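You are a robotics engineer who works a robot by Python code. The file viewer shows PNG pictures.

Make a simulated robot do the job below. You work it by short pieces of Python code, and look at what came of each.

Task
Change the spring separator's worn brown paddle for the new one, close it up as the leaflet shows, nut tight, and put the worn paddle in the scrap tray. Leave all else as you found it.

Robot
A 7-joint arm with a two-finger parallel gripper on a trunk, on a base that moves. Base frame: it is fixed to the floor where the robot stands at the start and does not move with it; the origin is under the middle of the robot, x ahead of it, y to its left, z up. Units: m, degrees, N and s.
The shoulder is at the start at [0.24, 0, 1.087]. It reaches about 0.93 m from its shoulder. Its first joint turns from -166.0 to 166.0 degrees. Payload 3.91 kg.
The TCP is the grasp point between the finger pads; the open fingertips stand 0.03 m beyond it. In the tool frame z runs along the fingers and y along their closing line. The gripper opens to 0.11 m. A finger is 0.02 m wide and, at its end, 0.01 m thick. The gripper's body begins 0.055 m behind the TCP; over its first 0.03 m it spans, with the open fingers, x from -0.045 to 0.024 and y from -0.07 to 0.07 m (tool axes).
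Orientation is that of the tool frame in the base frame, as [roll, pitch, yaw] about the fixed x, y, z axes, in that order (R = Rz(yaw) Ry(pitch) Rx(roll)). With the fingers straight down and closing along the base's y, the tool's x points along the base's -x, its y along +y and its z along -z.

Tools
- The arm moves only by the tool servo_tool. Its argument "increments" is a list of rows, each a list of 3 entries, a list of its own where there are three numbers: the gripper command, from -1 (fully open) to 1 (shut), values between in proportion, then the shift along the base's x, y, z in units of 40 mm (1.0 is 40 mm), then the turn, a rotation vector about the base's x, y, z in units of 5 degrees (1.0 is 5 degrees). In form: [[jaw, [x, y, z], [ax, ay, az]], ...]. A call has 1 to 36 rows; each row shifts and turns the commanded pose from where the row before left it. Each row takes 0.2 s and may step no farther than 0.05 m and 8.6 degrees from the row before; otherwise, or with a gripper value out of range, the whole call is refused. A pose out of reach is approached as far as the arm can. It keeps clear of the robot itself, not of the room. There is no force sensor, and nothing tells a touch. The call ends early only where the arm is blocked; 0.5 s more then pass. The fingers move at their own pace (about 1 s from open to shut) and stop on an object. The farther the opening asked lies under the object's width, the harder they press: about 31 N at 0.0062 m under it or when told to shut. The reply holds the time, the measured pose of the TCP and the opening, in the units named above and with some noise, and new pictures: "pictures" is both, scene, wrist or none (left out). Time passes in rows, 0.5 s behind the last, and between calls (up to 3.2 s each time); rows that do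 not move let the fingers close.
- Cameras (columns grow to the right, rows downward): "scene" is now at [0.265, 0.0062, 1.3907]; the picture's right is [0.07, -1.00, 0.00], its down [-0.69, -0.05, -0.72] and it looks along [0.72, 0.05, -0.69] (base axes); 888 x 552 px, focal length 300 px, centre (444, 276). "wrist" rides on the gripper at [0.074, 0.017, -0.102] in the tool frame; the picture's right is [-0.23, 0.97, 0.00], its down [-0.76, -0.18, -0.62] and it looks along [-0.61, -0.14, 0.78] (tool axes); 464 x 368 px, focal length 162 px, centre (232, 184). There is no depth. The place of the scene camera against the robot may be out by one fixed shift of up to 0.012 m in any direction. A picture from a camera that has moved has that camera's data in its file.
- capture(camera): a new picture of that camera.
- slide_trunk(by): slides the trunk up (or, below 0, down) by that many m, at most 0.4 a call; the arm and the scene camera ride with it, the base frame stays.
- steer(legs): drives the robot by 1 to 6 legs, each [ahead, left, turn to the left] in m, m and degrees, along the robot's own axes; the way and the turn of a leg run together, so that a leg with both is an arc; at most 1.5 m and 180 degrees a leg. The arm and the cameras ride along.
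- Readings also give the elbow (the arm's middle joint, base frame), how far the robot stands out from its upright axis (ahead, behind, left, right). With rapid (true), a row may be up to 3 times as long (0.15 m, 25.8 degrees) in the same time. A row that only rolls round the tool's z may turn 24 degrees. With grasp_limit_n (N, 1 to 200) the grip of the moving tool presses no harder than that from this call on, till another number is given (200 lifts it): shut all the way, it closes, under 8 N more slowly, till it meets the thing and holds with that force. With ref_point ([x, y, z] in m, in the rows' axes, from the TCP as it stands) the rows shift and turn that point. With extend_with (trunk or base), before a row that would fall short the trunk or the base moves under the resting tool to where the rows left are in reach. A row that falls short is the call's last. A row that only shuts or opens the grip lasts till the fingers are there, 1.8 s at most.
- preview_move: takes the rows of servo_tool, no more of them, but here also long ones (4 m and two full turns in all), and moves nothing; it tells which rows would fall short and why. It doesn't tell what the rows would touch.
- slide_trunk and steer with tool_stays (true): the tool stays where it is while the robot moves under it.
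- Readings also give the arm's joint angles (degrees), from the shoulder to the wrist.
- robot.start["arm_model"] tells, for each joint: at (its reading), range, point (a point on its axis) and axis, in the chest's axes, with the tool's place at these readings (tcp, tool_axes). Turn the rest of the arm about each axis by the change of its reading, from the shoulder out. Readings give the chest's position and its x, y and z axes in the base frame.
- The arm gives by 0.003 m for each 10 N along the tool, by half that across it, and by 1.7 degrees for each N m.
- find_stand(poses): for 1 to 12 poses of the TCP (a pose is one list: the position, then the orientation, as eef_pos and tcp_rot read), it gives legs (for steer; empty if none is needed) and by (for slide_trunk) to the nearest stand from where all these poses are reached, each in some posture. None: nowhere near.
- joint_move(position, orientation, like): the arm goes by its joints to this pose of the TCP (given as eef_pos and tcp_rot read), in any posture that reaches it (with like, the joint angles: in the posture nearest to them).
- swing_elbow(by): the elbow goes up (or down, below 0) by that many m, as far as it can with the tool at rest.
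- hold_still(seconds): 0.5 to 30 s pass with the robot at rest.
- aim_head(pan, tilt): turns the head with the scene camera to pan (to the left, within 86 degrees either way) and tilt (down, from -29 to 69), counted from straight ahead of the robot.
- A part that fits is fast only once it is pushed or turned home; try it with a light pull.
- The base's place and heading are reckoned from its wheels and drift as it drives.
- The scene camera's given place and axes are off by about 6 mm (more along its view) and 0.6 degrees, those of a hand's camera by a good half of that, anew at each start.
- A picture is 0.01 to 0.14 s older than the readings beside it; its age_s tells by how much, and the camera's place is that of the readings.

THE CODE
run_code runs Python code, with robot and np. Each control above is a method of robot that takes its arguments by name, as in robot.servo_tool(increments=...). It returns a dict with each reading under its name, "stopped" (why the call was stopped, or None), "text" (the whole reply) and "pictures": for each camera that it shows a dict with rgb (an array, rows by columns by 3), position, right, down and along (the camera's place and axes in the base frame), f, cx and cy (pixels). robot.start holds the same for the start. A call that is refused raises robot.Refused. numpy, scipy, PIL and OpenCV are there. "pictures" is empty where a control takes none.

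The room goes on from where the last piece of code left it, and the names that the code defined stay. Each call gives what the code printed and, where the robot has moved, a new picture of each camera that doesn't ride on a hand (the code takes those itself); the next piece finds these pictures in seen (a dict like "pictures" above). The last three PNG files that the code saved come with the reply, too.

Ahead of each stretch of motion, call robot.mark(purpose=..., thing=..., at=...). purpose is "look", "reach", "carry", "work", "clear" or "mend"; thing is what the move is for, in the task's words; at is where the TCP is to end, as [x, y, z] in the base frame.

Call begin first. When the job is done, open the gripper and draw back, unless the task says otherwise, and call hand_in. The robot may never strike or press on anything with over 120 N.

Request:
begin()

```text
The code runs in /workdir/runs/start0.
time: 0.0
eef_pos: [0.4522, 0.2189, 1.0983]
tcp_rot: [180.0, 0.0, -179.9]
grip_width: 0.1102
joint angles: [-113.1, 102.2, 56.7, 129.0, 58.4, 106.5, 155.8]
elbow: [0.1306, 0.331, 1.181]
trunk travel left (down, up): [-0.602, 0.08]
robot x, y, heading: [0.001, -0.0007, 0.1]
stands out: [0.501, 0.34, 0.406, 0.34]
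chest position: [0.1395, -0.001, 1.0874]
chest axes: [[1.0, 0.0, 0.0], [0.0, 1.0, 0.0], [0.0, 0.0, 1.0]]
head pan, tilt: [3.7, 43.7]
at 0 s; pictures: scene
```

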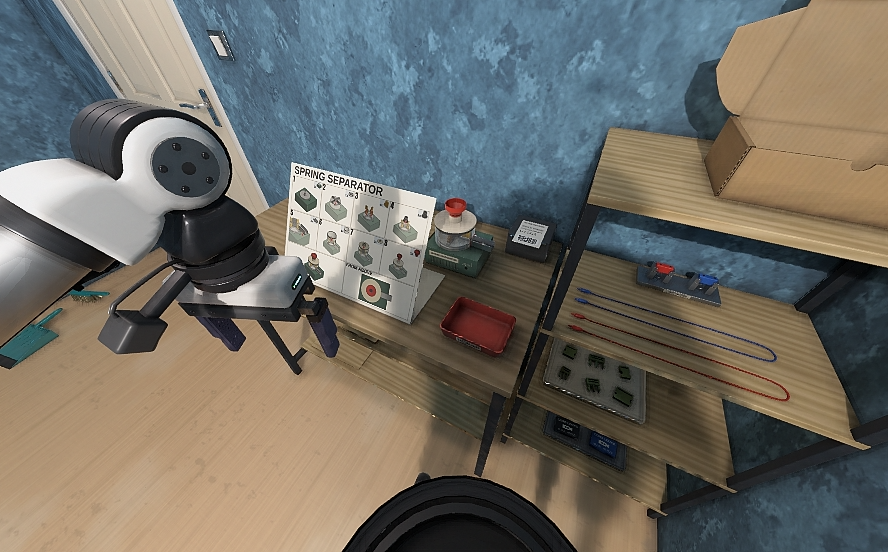

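```python
from PIL import Image
import json
print({k:v for k,v in robot.start.items() if k not in ('pictures',)})
p=robot.start['pictures']['scene']
print({k:v for k,v in p.items() if k!='rgb'})
def crop(p,box,s,name):
    im=Image.fromarray(p['rgb'] if isinstance(p,dict) else p).crop(box)
    im=im.resize((int(im.width*s),int(im.height*s)),Image.LANCZOS); im.save(name)
crop(p,(275,150,445,330),6,'a.png')
crop(p,(410,180,580,370),6,'b.png')
w=robot.capture(camera='wrist')
print(w.keys())
Image.fromarray(w['pictures']['wrist']['rgb']).resize((928,736)).save('c.png')
```

```text
{'stopped': None, 'text': 'time: 0.0\neef_pos: [0.4522, 0.2189, 1.0983]\ntcp_rot: [180.0, 0.0, -179.9]\ngrip_width: 0.1102\njoint angles: [-113.1, 102.2, 56.7, 129.0, 58.4, 106.5, 155.8]\nelbow: [0.1306, 0.331, 1.181]\ntrunk travel left (down, up): [-0.602, 0.08]\nrobot x, y, heading: [0.001, -0.0007, 0.1]\nstands out: [0.501, 0.34, 0.406, 0.34]\nchest position: [0.1395, -0.001, 1.0874]\nchest axes: [[1.0, 0.0, 0.0], [0.0, 1.0, 0.0], [0.0, 0.0, 1.0]]\nhead pan, tilt: [3.7, 43.7]', 'time': 0.0, 'eef_pos': [0.4522, 0.2189, 1.0983], 'tcp_rot': [180.0, 0.0, -179.9], 'grip_width': 0.1102, 'joint angles': [-113.1, 102.2, 56.7, 129.0, 58.4, 106.5, 155.8], 'elbow': [0.1306, 0.331, 1.181], 'trunk travel left (down, up)': [-0.602, 0.08], 'robot x, y, heading': [0.001, -0.0007, 0.1], 'stands out': [0.501, 0.34, 0.406, 0.34], 'chest position': [0.1395, -0.001, 1.0874], 'chest axes': [[1.0, 0.0, 0.0], [0.0, 1.0, 0.0], [0.0, 0.0, 1.0]], 'head pan, tilt': [3.7, 43.7], 'arm_model': {'at': [-113.13, 102.22, 56.7, 129.0, 58.42, 106.48, 155.75], 'range': [[-164.0, 164.0], [-66.0, 124.0], [-147.0, 147.0], [2.0, 147.0], [-164.0, 164.0], [-115.0, 115.0], [-172.0, 172.0]], 'point': [[0.1, 0.0, 0.1], [0.1, 0.0, 0.0], [0.0585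, 0.0971, 0.0229], [-0.0095, 0.3314, 0.0951], [0.0988, 0.3156, 0.1455], [0.3129, 0.2193, 0.215], [0.3129, 0.2193, 0.145]], 'axis': [[0.0, 0.0, -1.0], [0.9196, 0.3929, 0.0], [-0.384, 0.8988, 0.2116], [0.4353, 0.3783, -0.8169], [0.8744, -0.3935, 0.2838], [0.4104, 0.9119, 0.0], [0.0, -0.0001, -1.0]], 'slides': [False, False, False, False, False, False, False], 'tcp': [0.3129, 0.2193, 0.01], 'tool_axes': [[-1.0, -0.0003, 0.0], [-0.0003, 1.0, -0.0001], [0.0, -0.0001, -1.0]]}}
{'position': array([0.265 , 0.0062, 1.3907]), 'right': array([ 0.0652, -0.9979,  0.    ]), 'down': array([-0.69  , -0.0451, -0.7224]), 'along': array([ 0.7209,  0.0471, -0.6914]), 'f': 299.8, 'cx': 444.0, 'cy': 276.0, 'age_s': 0.046}
dict_keys(['stopped', 'text', 'taken', 'pictures'])
at 0 s; pictures: a.png, b.png, c.png
```

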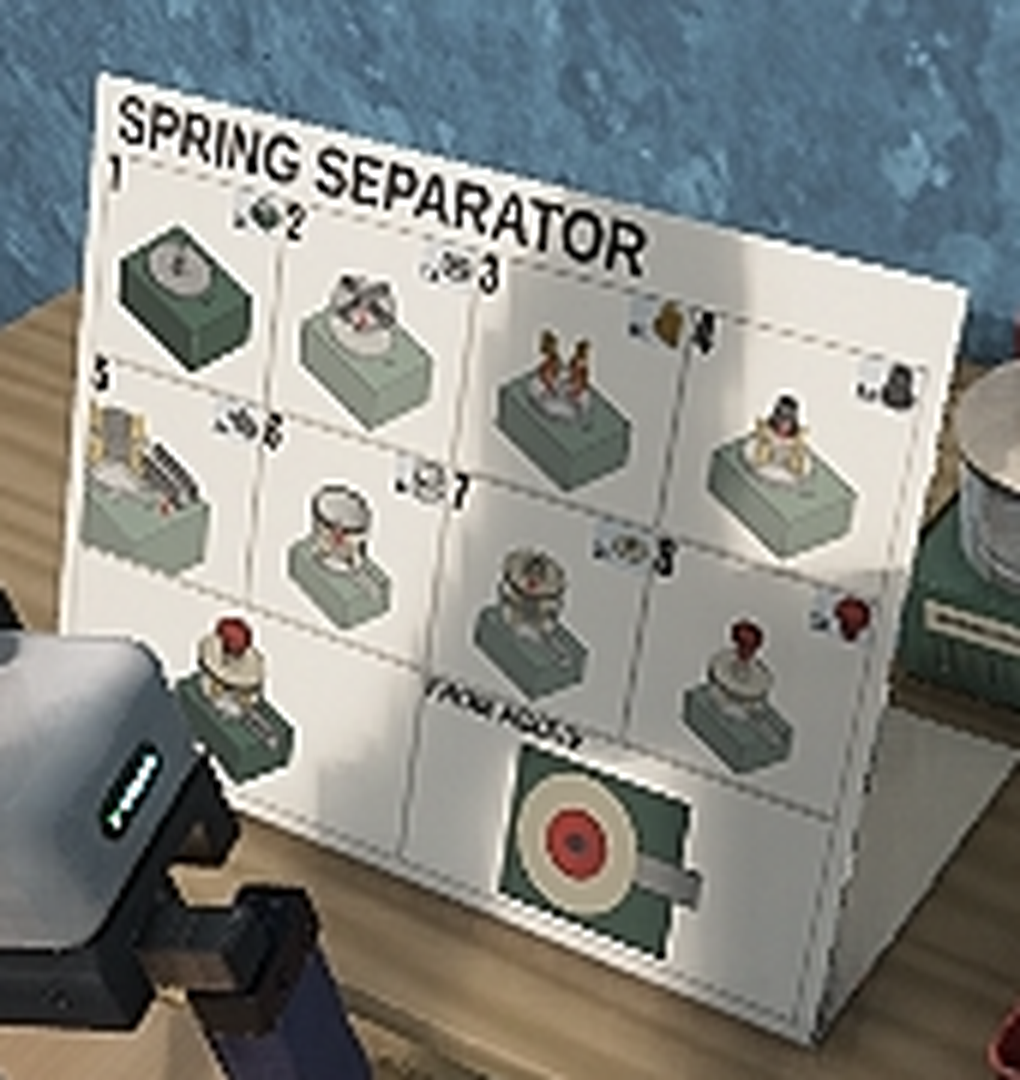

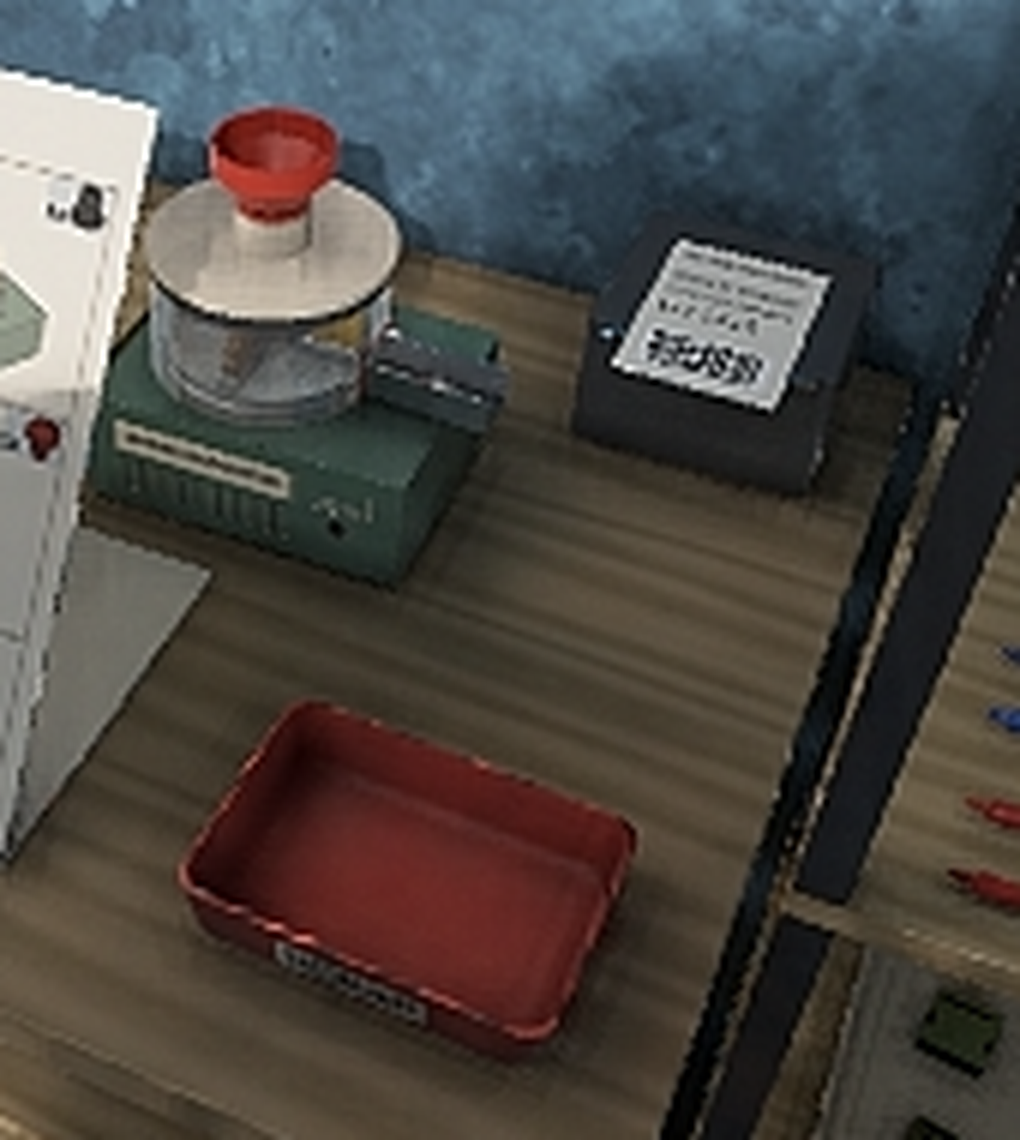

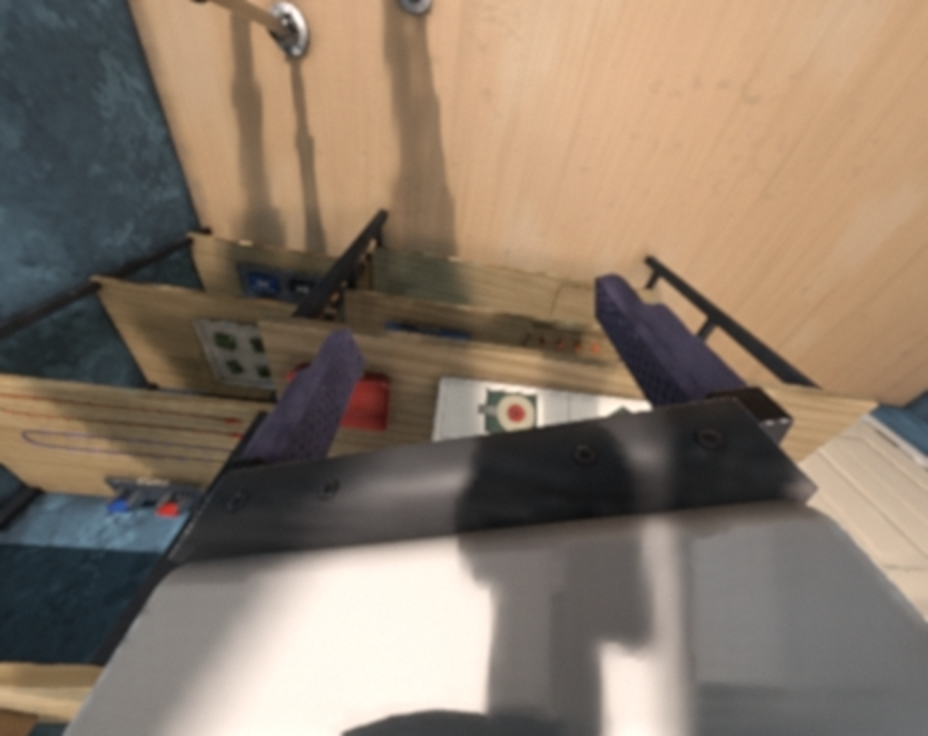

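```python
def ray(p,u,v):
    d=np.array(p['along'])+np.array(p['right'])*(u-p['cx'])/p['f']+np.array(p['down'])*(v-p['cy'])/p['f']
    return np.array(p['position']),d/np.linalg.norm(d)
def onz(p,u,v,z):
    o,d=ray(p,u,v); return o+d*(z-o[2])/d[2]
def proj(p,X):
    r=np.array(X)-np.array(p['position']); z=r@np.array(p['along'])
    return np.array([p['cx']+p['f']*(r@np.array(p['right']))/z,p['cy']+p['f']*(r@np.array(p['down']))/z])
def tri(obs):
    A=np.zeros((3,3));b=np.zeros(3)
    for p,u,v in obs:
        o,d=ray(p,u,v);M=np.eye(3)-np.outer(d,d);A+=M;b+=M@o
    X=np.linalg.solve(A,b)
    return X,[np.round(proj(p,X)-[u,v],1) for p,u,v in obs]
np.set_printoptions(precision=4,suppress=True)
p0=p;w0=w['pictures']['wrist']
print({k:v for k,v in w0.items() if k!='rgb'})
print(onz(p,480,474,0),onz(p,298,372,0))
for z in (0.6,0.65,0.7,0.75,0.8):
    print(z,[onz(p,*uv,z)[:2] for uv in [(510,395),(560,245),(411,323),(475,276),(500,355),(440,325),(545,262)]])
# frames averaged for less grain
def avgcap(cam,n=8):
    ps=[robot.capture(camera=cam)['pictures'][cam] for i in range(n)]
    q=dict(ps[-1]); q['rgb']=np.mean([x['rgb'].astype(float) for x in ps],0).round().astype(np.uint8); return q
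q=avgcap('scene')
crop(q,(230,150,600,490),3,'a.png')
crop(q,(530,230,888,500),3,'b.png')
```

```text
{'position': array([0.378 , 0.2367, 1.1993]), 'right': array([ 0.2272,  0.9738, -0.0013]), 'down': array([ 0.762 , -0.1769,  0.623 ]), 'along': array([ 0.6064, -0.1426, -0.7823]), 'f': 162.5, 'cx': 232.0, 'cy': 184.0, 'age_s': 0.036}
[ 0.5899 -0.1158  0.    ] [0.9707 0.7879 0.    ]
0.6 [array([ 0.638 , -0.1478]), array([ 1.3131, -0.4225]), array([0.8601, 0.1535]), array([ 1.0971, -0.0579]), array([ 0.7593, -0.1294]), array([0.8582, 0.058 ]), array([ 1.1969, -0.3388])]
0.65 [array([ 0.6144, -0.138 ]), array([ 1.2468, -0.3954]), array([0.8224, 0.1442]), array([ 1.0445, -0.0539]), array([ 0.7281, -0.1208]), array([0.8207, 0.0547]), array([ 1.1379, -0.317 ])]
0.7 [array([ 0.5908, -0.1283]), array([ 1.1806, -0.3683]), array([0.7848, 0.1348]), array([ 0.9919, -0.0498]), array([ 0.6968, -0.1122]), array([0.7832, 0.0515]), array([ 1.079 , -0.2952])]
0.75 [array([ 0.5672, -0.1186]), array([ 1.1143, -0.3412]), array([0.7472, 0.1255]), array([ 0.9393, -0.0458]), array([ 0.6656, -0.1037]), array([0.7456, 0.0482]), array([ 1.0201, -0.2734])]
0.8 [array([ 0.5436, -0.1088]), array([ 1.048 , -0.3141]), array([0.7095, 0.1162]), array([ 0.8867, -0.0417]), array([ 0.6343, -0.0951]), array([0.7081, 0.0449]), array([ 0.9612, -0.2516])]
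at 0 s; pictures: a.png, b.png
```

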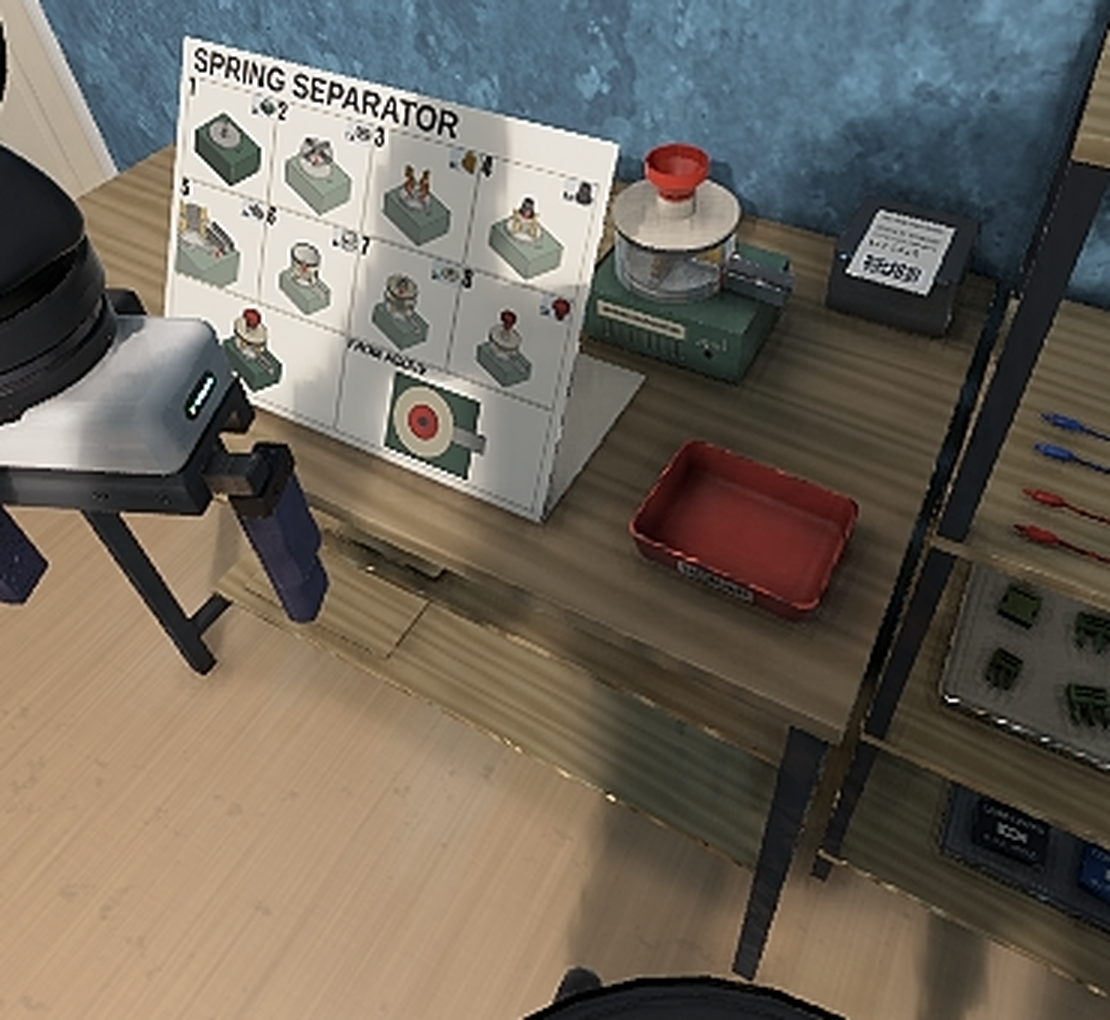

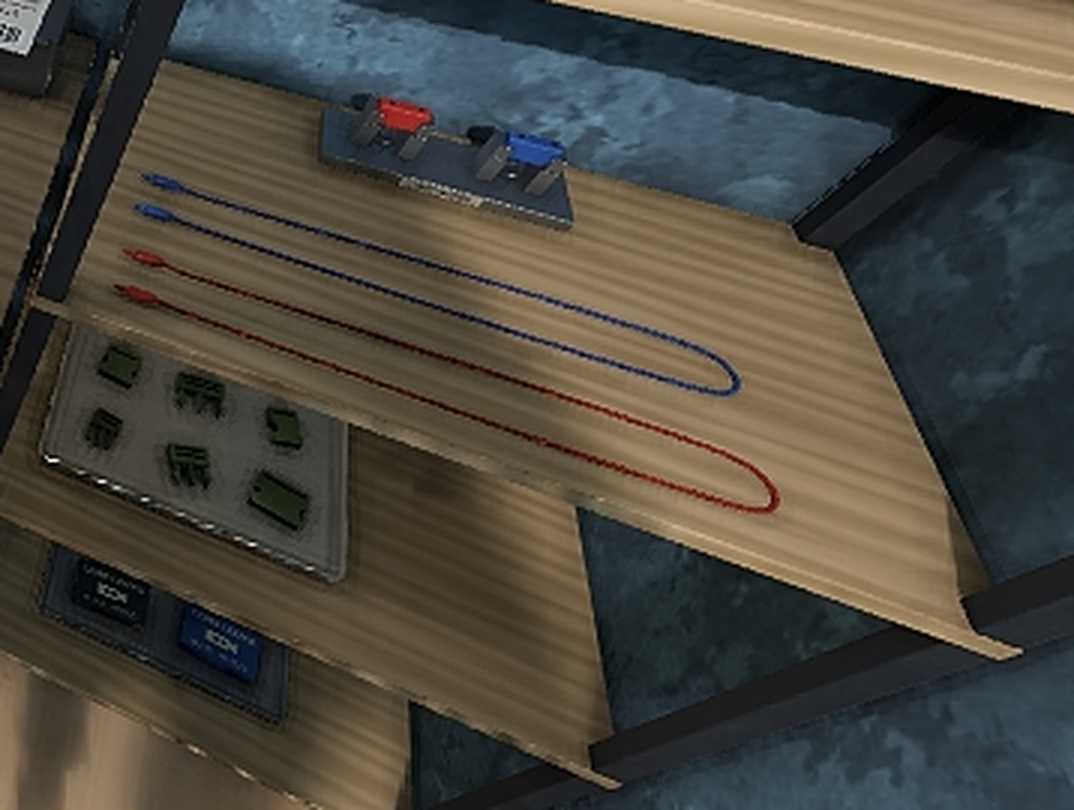

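```python
wq=avgcap('wrist')
crop(wq,(90,90,460,260),3.5,'a.png')
print(tri([(p0,411,323.5),(wq,220,189)]))
print(tri([(p0,510,395),(wq,130,160)]))
print(tri([(p0,371,291),(wq,257.5,206.5)]))
print(tri([(p0,298,373),(wq,324,129)]))
print(tri([(p0,479,475),(wq,192,106)]))
```

```text
(array([0.7133, 0.1177, 0.7874]), [array([0. , 1.4]), array([0.3, 1. ])])
(array([ 0.5486, -0.1117,  0.7828]), [array([-0.1,  1.5]), array([0.2, 1. ])])
(array([0.785 , 0.2295, 0.8233]), [array([0.2, 0.8]), array([0.3, 0.6])])
(array([ 1.0449,  0.8834, -0.1736]), [array([-0.7,  1.3]), array([-0.2,  0.9])])
(array([ 0.6011, -0.1174, -0.0824]), [array([-0.3,  1.1]), array([0. , 0.6])])
at 0 s; pictures: a.png
```

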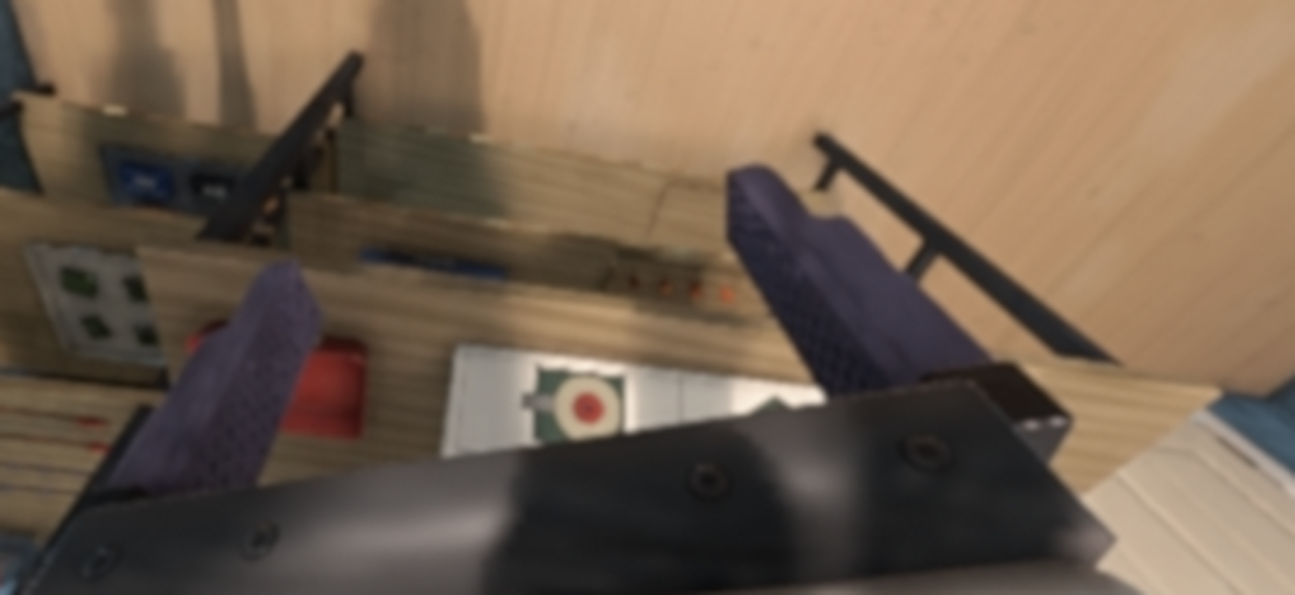

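```python
zt=0.79
C=onz(p0,510,395,zt); E=onz(wq,437,201,zt); E2=onz(p0,335,318,zt); B=onz(p0,562,246,zt)
print(C,E,E2,B)
l=(E-C);l/=np.linalg.norm(l);n=np.array([l[1],-l[0],0]);print(l,n,np.degrees(np.arctan2(n[1],n[0])))
def T(X): return np.array([(X-C)@n,(X-C)@l,X[2]])
BR=onz(p0,411,323.5,zt);BL=onz(p0,312,283,zt);print(T(BR),T(BL),T(onz(p0,445,275,zt)))
ll=(BL-BR)/np.linalg.norm(BL-BR)
o,d=ray(p0,436,197); t=((BR-o)@ll)/(d@ll); print('top',o+t*d,T(o+t*d))
for nm,uv in dict(sepFR=(475,277),sepFL=(425,262),boxFL=(506,252),boxFR=(545,262),wall=(500,228),trayFR=(500,356),trayFL=(442,335)).items(): print(nm,T(onz(p0,*uv,zt)))
for z in (0.9,0.92,0.95,0.98):print(z,T(onz(p0,455.5,221,z)),T(onz(p0,455.5,204,z)))
print('shelf leg',T(onz(p0,503,437,0)),T(onz(p0,655,514,0)),'robot',T(np.zeros(3)))
```

```text
[ 0.5483 -0.1108  0.79  ] [0.9319 0.8445 0.79  ] [0.7201 0.3121 0.79  ] [ 1.0564 -0.3248  0.79  ]
[0.3726 0.928  0.    ] [ 0.928  -0.3726  0.    ] -21.87719963219895
[0.07   0.2745 0.79  ] [0.0722 0.5987 0.79  ] [0.2645 0.2735 0.79  ]
top [0.852  0.062  1.0643] [0.2174 0.2735 1.0643]
sepFR [0.2944 0.1918 0.79  ]
sepFL [0.2901 0.3532 0.79  ]
boxFL [0.4432 0.145  0.79  ]
boxFR [0.4481 0.0235 0.79  ]
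wall [0.5616 0.2031 0.79  ]
trayFR [0.0779 0.0465 0.79  ]
trayFL [0.0724 0.19   0.79  ]
0.9 [0.3804 0.295  0.9   ] [0.4683 0.3342 0.9   ]
0.92 [0.3524 0.2831 0.92  ] [0.4367 0.3207 0.92  ]
0.95 [0.3104 0.2652 0.95  ] [0.3893 0.3004 0.95  ]
0.98 [0.2684 0.2474 0.98  ] [0.342  0.2802 0.98  ]
shelf leg [ 0.211  -0.0301  0.    ] [ 0.2    -0.6123  0.    ] robot [-0.5501 -0.1015  0.    ]
at 0 s; pictures: none, as the robot has not moved
```

```python
import cv2
q=avgcap('scene',16)
src=np.float32([[291.3,161.8],[435.7,197.3],[410.8,323.3],[281,273]])
W,H=1300,1240
Hm=cv2.getPerspectiveTransform(src,np.float32([[0,0],[W,0],[W,H],[0,H]]))
im=cv2.warpPerspective(q['rgb'],Hm,(W,H),flags=cv2.INTER_LANCZOS4)
Image.fromarray(im).save('a.png')
crop(q,(495,205,570,275),14,'b.png')
crop(q,(425,190,505,285),12,'c.png')
```

```text
at 0 s; pictures: a.png, b.png, c.png
```

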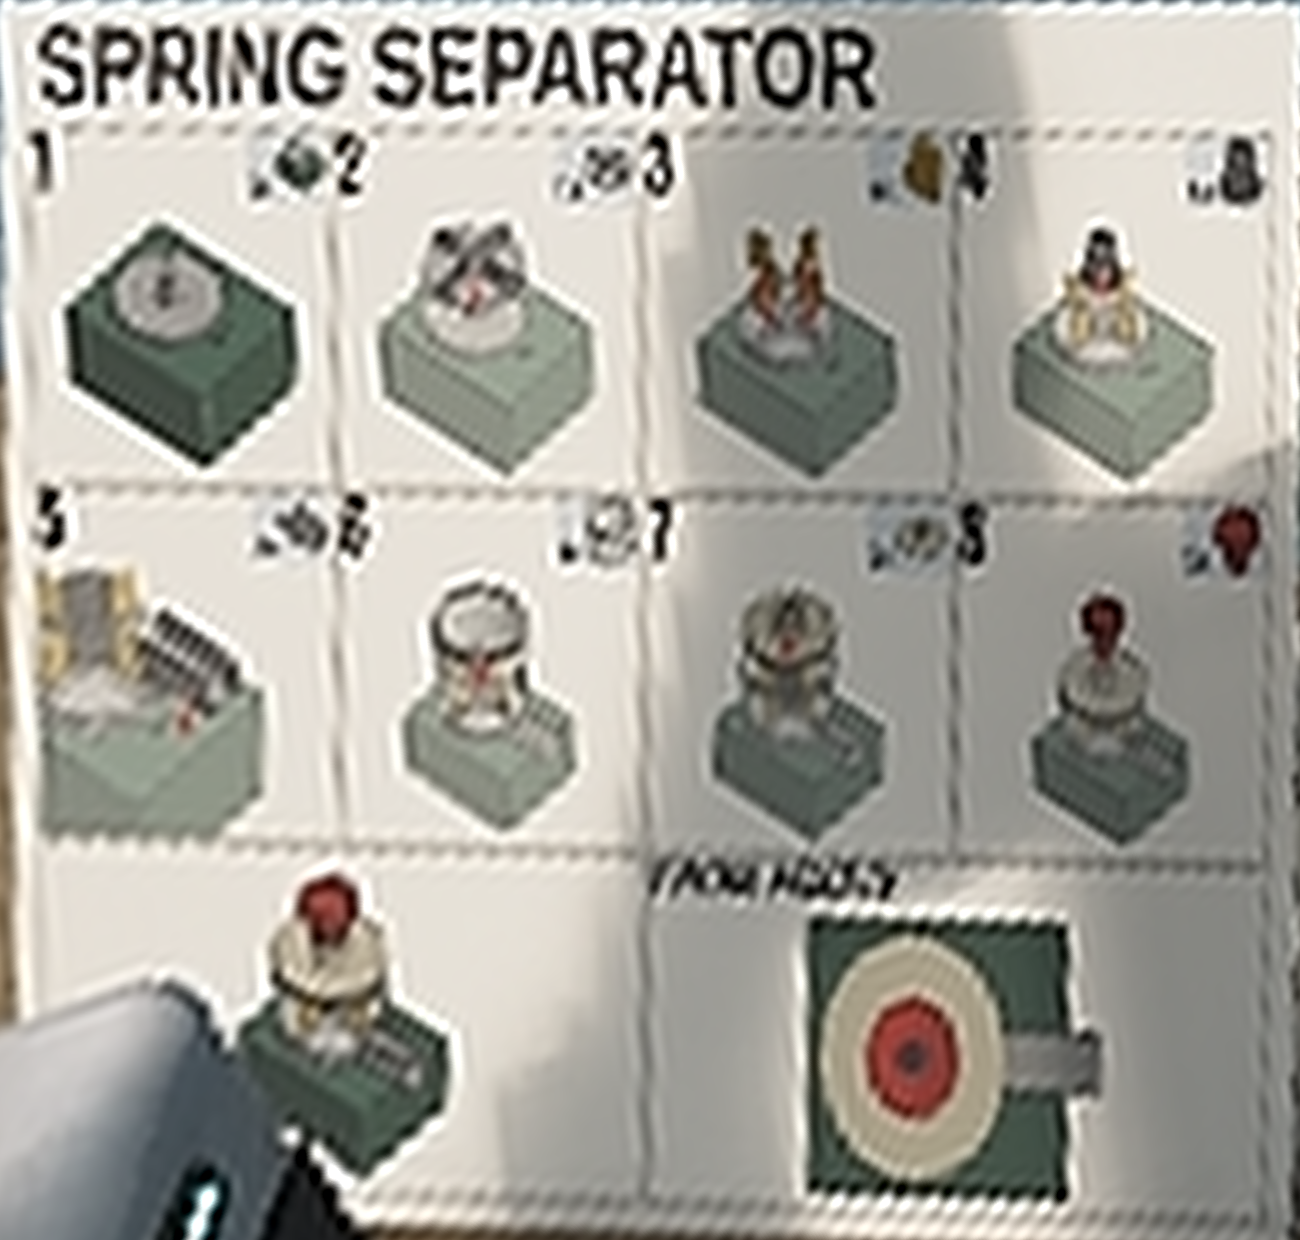

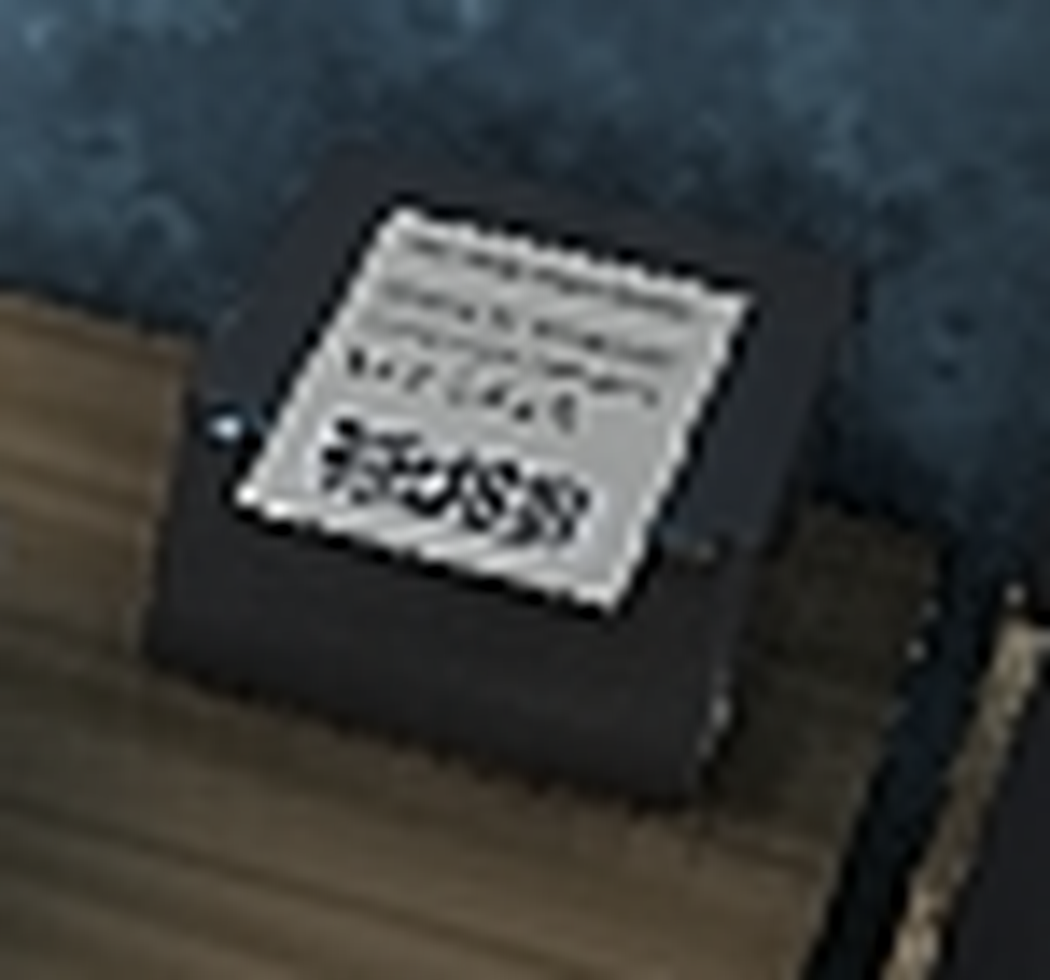

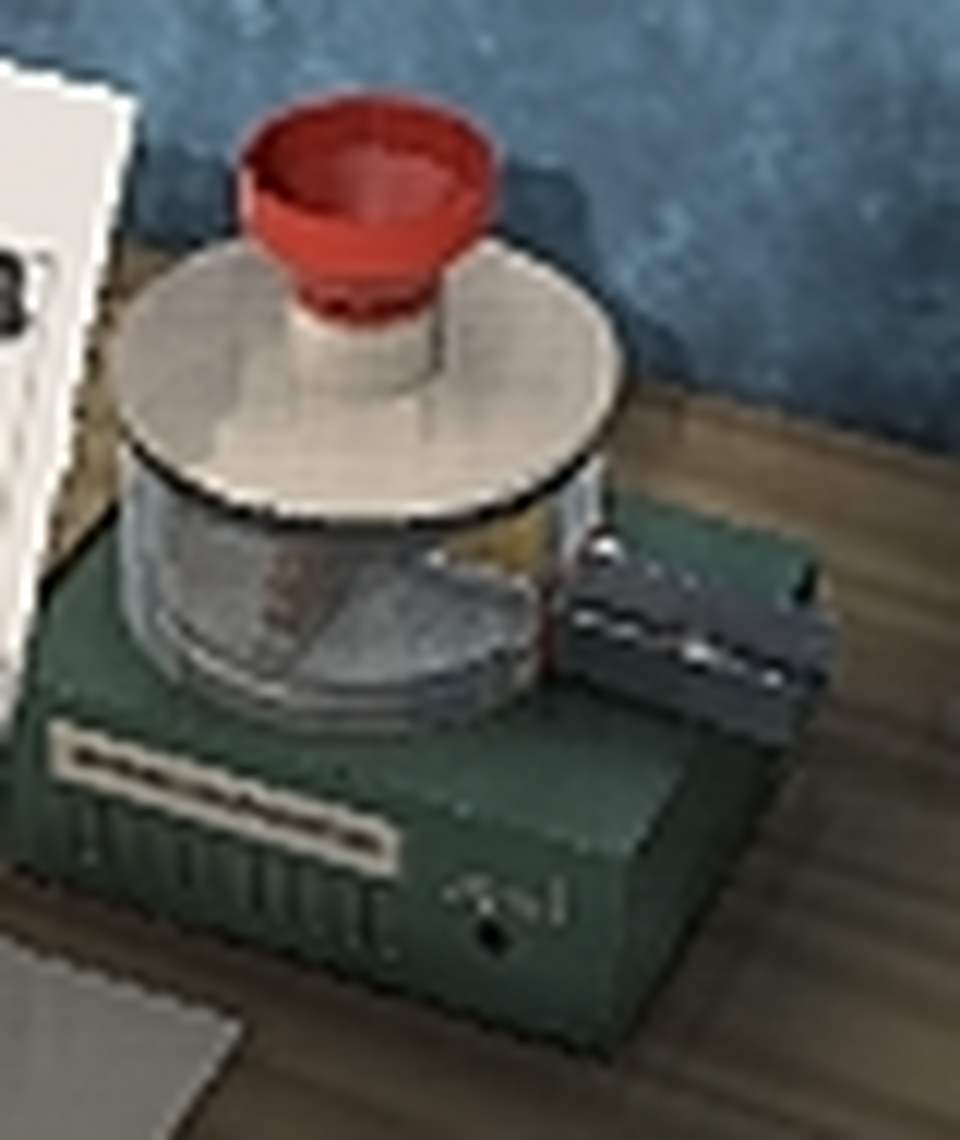

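```python
from scipy.spatial.transform import Rotation as Rot
from scipy.optimize import least_squares
am=robot.start['arm_model']
def fk(qd):
    R=np.eye(3);t=np.zeros(3);pts=[]
    for i in range(7):
        P=np.array(am['point'][i]);a=np.array(am['axis'][i]);a=a/np.linalg.norm(a)
        pts.append(R@P+t)
        Ri=Rot.from_rotvec(a*np.radians(qd[i]-am['at'][i])).as_matrix()
        t=R@(P-Ri@P)+t;R=R@Ri
    return R@np.array(am['tcp'])+t,R@np.array(am['tool_axes']).T,np.array(pts)
def Rdown(yaw): return Rot.from_euler('xyz',[180,0,yaw],degrees=True).as_matrix()
lo=np.array(am['range'])[:,0];hi=np.array(am['range'])[:,1]
def ik(pos,R,q0,ez=None):
    def f(q):
        p_,R_,pts=fk(q)
        r=list((p_-pos)*100)+list(Rot.from_matrix(R_@R.T).as_rotvec()*30)+list((q-q0)*0.0005)
        if ez is not None:r.append((pts[3][2]-ez)*10)
        return r
    s=least_squares(f,np.clip(q0,lo+.1,hi-.1),bounds=(lo,hi));return s.x,s.cost
q0=np.array(am['at'])
# stand: depth -0.38, lateral 0.08, heading along n ; chest coordinates
for lat in (0.0,0.08,0.16):
  for cz in (1.087,1.167):
    ch=np.array([-0.38+0.1395,lat,cz])
    for ez in (0.1,0.2,0.25):
        qq,c=ik(np.array([0.36,0.285,0.88])-ch,Rdown(180),q0,ez)
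        pts=fk(qq)[2]+ch
        a,b=pts[4],pts[5]; s=(0.217-a[0])/(b[0]-a[0])
        print(lat,cz,ez,qq.round(),round(c,3),'elbow',pts[3].round(2),'forearm at leaflet',(a+s*(b-a)).round(3))
```

```text
0.0 1.087 0.1 [-69. 108. 111.  86.  69.  72. 170.] 0.001 elbow [0.01 0.31 1.19] forearm at leaflet [0.217 0.31  1.133]
0.0 1.087 0.2 [-67. 114. 118.  86.  62.  66. 172.] 0.283 elbow [0.02 0.3  1.22] forearm at leaflet [0.217 0.302 1.148]
0.0 1.087 0.25 [-66. 114. 119.  86.  62.  65. 172.] 0.756 elbow [0.02 0.29 1.22] forearm at leaflet [0.217 0.3   1.15 ]
0.0 1.167 0.1 [-63. 108. 126.  84.  64.  58. 172.] 0.004 elbow [0.04 0.3  1.26] forearm at leaflet [0.217 0.305 1.174]
0.0 1.167 0.2 [-62. 110. 128.  85.  62.  57. 172.] 0.522 elbow [0.05 0.29 1.27] forearm at leaflet [0.217 0.301 1.179]
0.0 1.167 0.25 [-61. 111. 129.  85.  62.  56. 172.] 1.126 elbow [0.05 0.29 1.27] forearm at leaflet [0.217 0.299 1.182]
0.08 1.087 0.1 [-67. 108. 108.  94.  73.  72. 158.] 0.001 elbow [0.03 0.38 1.19] forearm at leaflet [0.217 0.343 1.136]
0.08 1.087 0.2 [-57. 124. 129.  94.  51.  56. 167.] 0.016 elbow [0.05 0.33 1.27] forearm at leaflet [0.217 0.317 1.185]
0.08 1.087 0.25 [-57. 124. 129.  94.  51.  56. 167.] 0.227 elbow [0.05 0.33 1.27] forearm at leaflet [0.217 0.317 1.185]
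0.08 1.167 0.1 [-60. 109. 123.  93.  69.  58. 159.] 0.001 elbow [0.06 0.37 1.27] forearm at leaflet [0.217 0.34  1.182]
0.08 1.167 0.2 [-46. 122. 147.  93.  43.  42. 172.] 0.06 elbow [0.1  0.3  1.33] forearm at leaflet [0.217 0.304 1.242]
0.08 1.167 0.25 [-46. 122. 147.  93.  43.  42. 172.] 0.352 elbow [0.1  0.3  1.33] forearm at leaflet [0.217 0.304 1.243]
0.16 1.087 0.1 [-62. 108. 106. 100.  75.  72. 146.] 0.001 elbow [0.05 0.45 1.19] forearm at leaflet [0.217 0.38  1.141]
0.16 1.087 0.2 [-53. 124. 125. 100.  56.  56. 155.] 0.013 elbow [0.07 0.39 1.27] forearm at leaflet [0.217 0.352 1.193]
0.16 1.087 0.25 [-53. 124. 125. 100.  56.  56. 155.] 0.215 elbow [0.07 0.39 1.27] forearm at leaflet [0.217 0.352 1.193]
0.16 1.167 0.1 [-55. 109. 121.  99.  73.  58. 147.] 0.001 elbow [0.08 0.43 1.27] forearm at leaflet [0.217 0.379 1.192]
0.16 1.167 0.2 [-40. 124. 146.  99.  46.  40. 160.] 0.029 elbow [0.11 0.35 1.34] forearm at leaflet [0.217 0.336 1.264]
0.16 1.167 0.25 [-40. 124. 146.  99.  46.  40. 160.] 0.268 elbow [0.11 0.35 1.34] forearm at leaflet [0.217 0.336 1.264]
at 0 s; pictures: none, as the robot has not moved
```

```python
def show(r):
    print(r['stopped'],{k:r[k] for k in ('time','eef_pos','tcp_rot','grip_width','joint angles','elbow','robot x, y, heading','chest position') if k in r})
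tgt=(C+n*(-0.39)+l*0.10)[:2]; th=np.radians(-22)
c_,s_=np.cos(-th/2),np.sin(-th/2); v=np.array([[c_,-s_],[s_,c_]])@tgt/(np.sin(th/2)/(th/2))
print(tgt,v)
robot.mark(purpose='reach',thing='spring separator',at=[float(tgt[0]+0.452*np.cos(th)-0.219*np.sin(th)),float(tgt[1]+0.452*np.sin(th)+0.219*np.cos(th)),1.17])
r=robot.slide_trunk(by=0.07);show(r)
r=robot.steer(legs=[[float(v[0]),float(v[1]),-22]]);show(r);print(r['text'])
p1=avgcap('scene',8); w1=avgcap('wrist',8)
crop(w1,(0,0,464,368),2,'a.png')
```

```text
[0.2237 0.1273] [0.1965 0.1687]
None {'time': 1.4, 'eef_pos': [0.4538, 0.2193, 1.1669], 'tcp_rot': [180.0, 0.0, -179.9], 'grip_width': 0.1102, 'joint angles': [-113.2, 102.3, 56.7, 129.0, 58.4, 106.4, 155.8], 'elbow': [0.1299, 0.3318, 1.2512], 'robot x, y, heading': [0.001, -0.0007, 0.1], 'chest position': [0.1388, 0.0004, 1.1571]}
None {'time': 3.6, 'eef_pos': [0.7223, 0.1639, 1.1673], 'tcp_rot': [180.0, -0.1, 158.5], 'grip_width': 0.1102, 'joint angles': [-113.1, 102.4, 56.7, 128.9, 58.3, 106.5, 155.8], 'elbow': [0.4633, 0.3858, 1.2521], 'robot x, y, heading': [0.2201, 0.1254, -21.8], 'chest position': [0.3512, 0.0745, 1.1568]}
time: 3.6
eef_pos: [0.7223, 0.1639, 1.1673]
tcp_rot: [180.0, -0.1, 158.5]
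grip_width: 0.1102
joint angles: [-113.1, 102.4, 56.7, 128.9, 58.3, 106.5, 155.8]
elbow: [0.4633, 0.3858, 1.2521]
trunk travel left (down, up): [-0.672, 0.011]
robot x, y, heading: [0.2201, 0.1254, -21.8]
stands out: [0.501, 0.34, 0.406, 0.34]
chest position: [0.3512, 0.0745, 1.1568]
chest axes: [[0.9299, -0.3679, -0.0004], [0.3679, 0.9299, -0.0002], [0.0004, 0.0, 1.0]]
head pan, tilt: [3.7, 43.7]
at 4 s; pictures: scene, a.png
```

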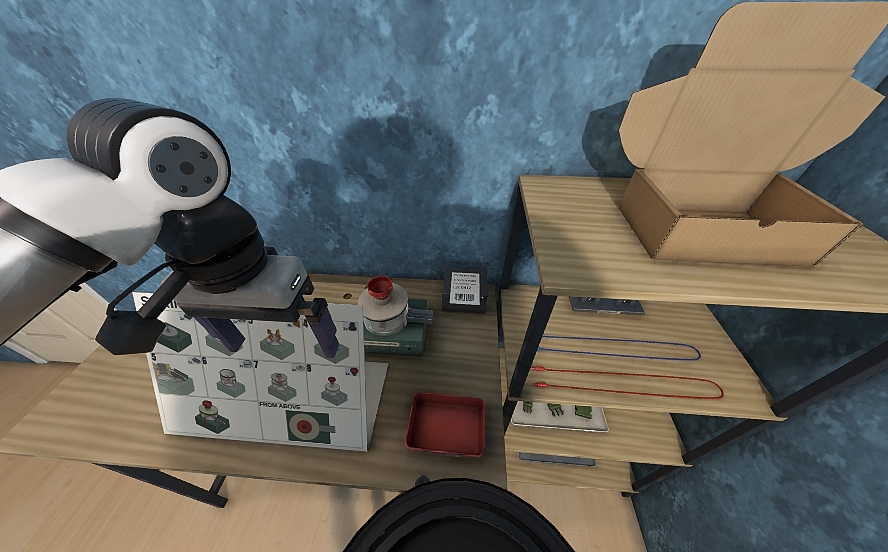

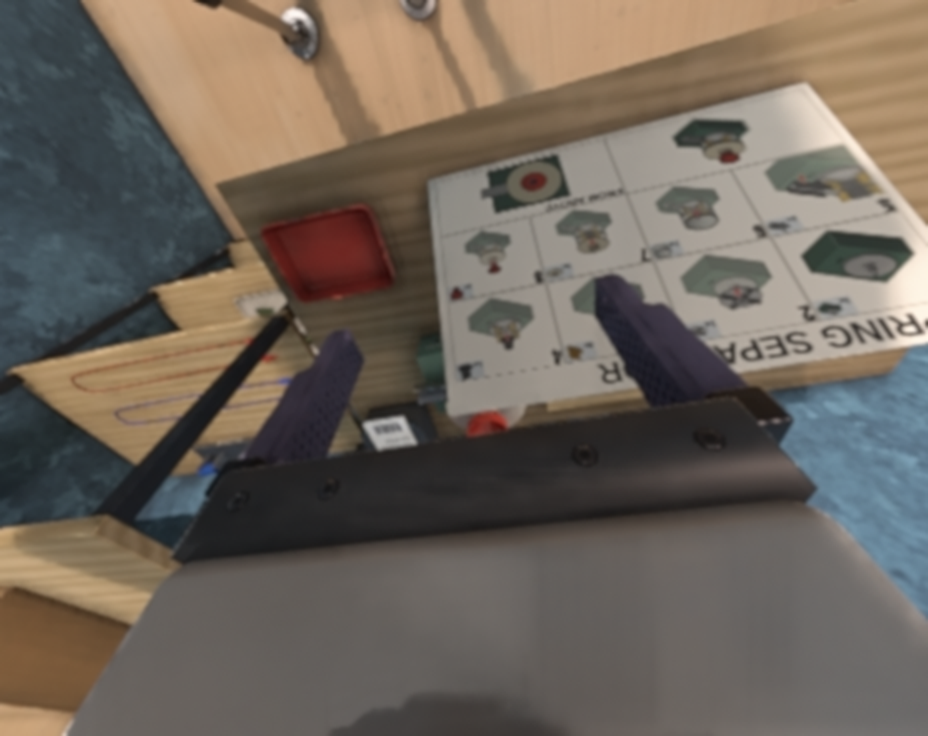

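```python
crop(p1,(130,285,380,460),5,'a.png')
crop(p1,(300,260,510,400),6,'b.png')
im=Image.fromarray(w1['rgb']).rotate(180).crop((0,140,270,340)).resize((1350,1000),Image.LANCZOS);im.save('c.png')
print({k:v for k,v in p1.items() if k!='rgb'})
print(tri([(p0,455.5,204.8),(p1,380.3,284.7)]))
print(tri([(p0,411,323.5),(p1,366,451),(w1,214.5,90)]))
print(tri([(p0,436,197.3),(p1,363.5,305),(w1,224,208)]))
```

```text
{'position': array([0.4702, 0.034 , 1.4599]), 'right': array([-0.3065, -0.9519,  0.0001]), 'down': array([-0.6585,  0.2119, -0.7221]), 'along': array([ 0.6873, -0.2214, -0.6918]), 'f': 299.8, 'cx': 444.0, 'cy': 276.0, 'age_s': 0.038}
(array([0.9624, 0.0234, 0.9818]), [array([-0.7,  0. ]), array([ 0.8, -0.3])])
(array([0.6954, 0.1221, 0.8084]), [array([-3.6,  1.9]), array([-0.3, -0.6]), array([-1.8,  3.6])])
(array([0.8368, 0.0633, 1.0655]), [array([-1.2,  2.7]), array([-0.6, -0.3]), array([-0.8,  3.2])])
at 4 s; pictures: a.png, b.png, c.png
```

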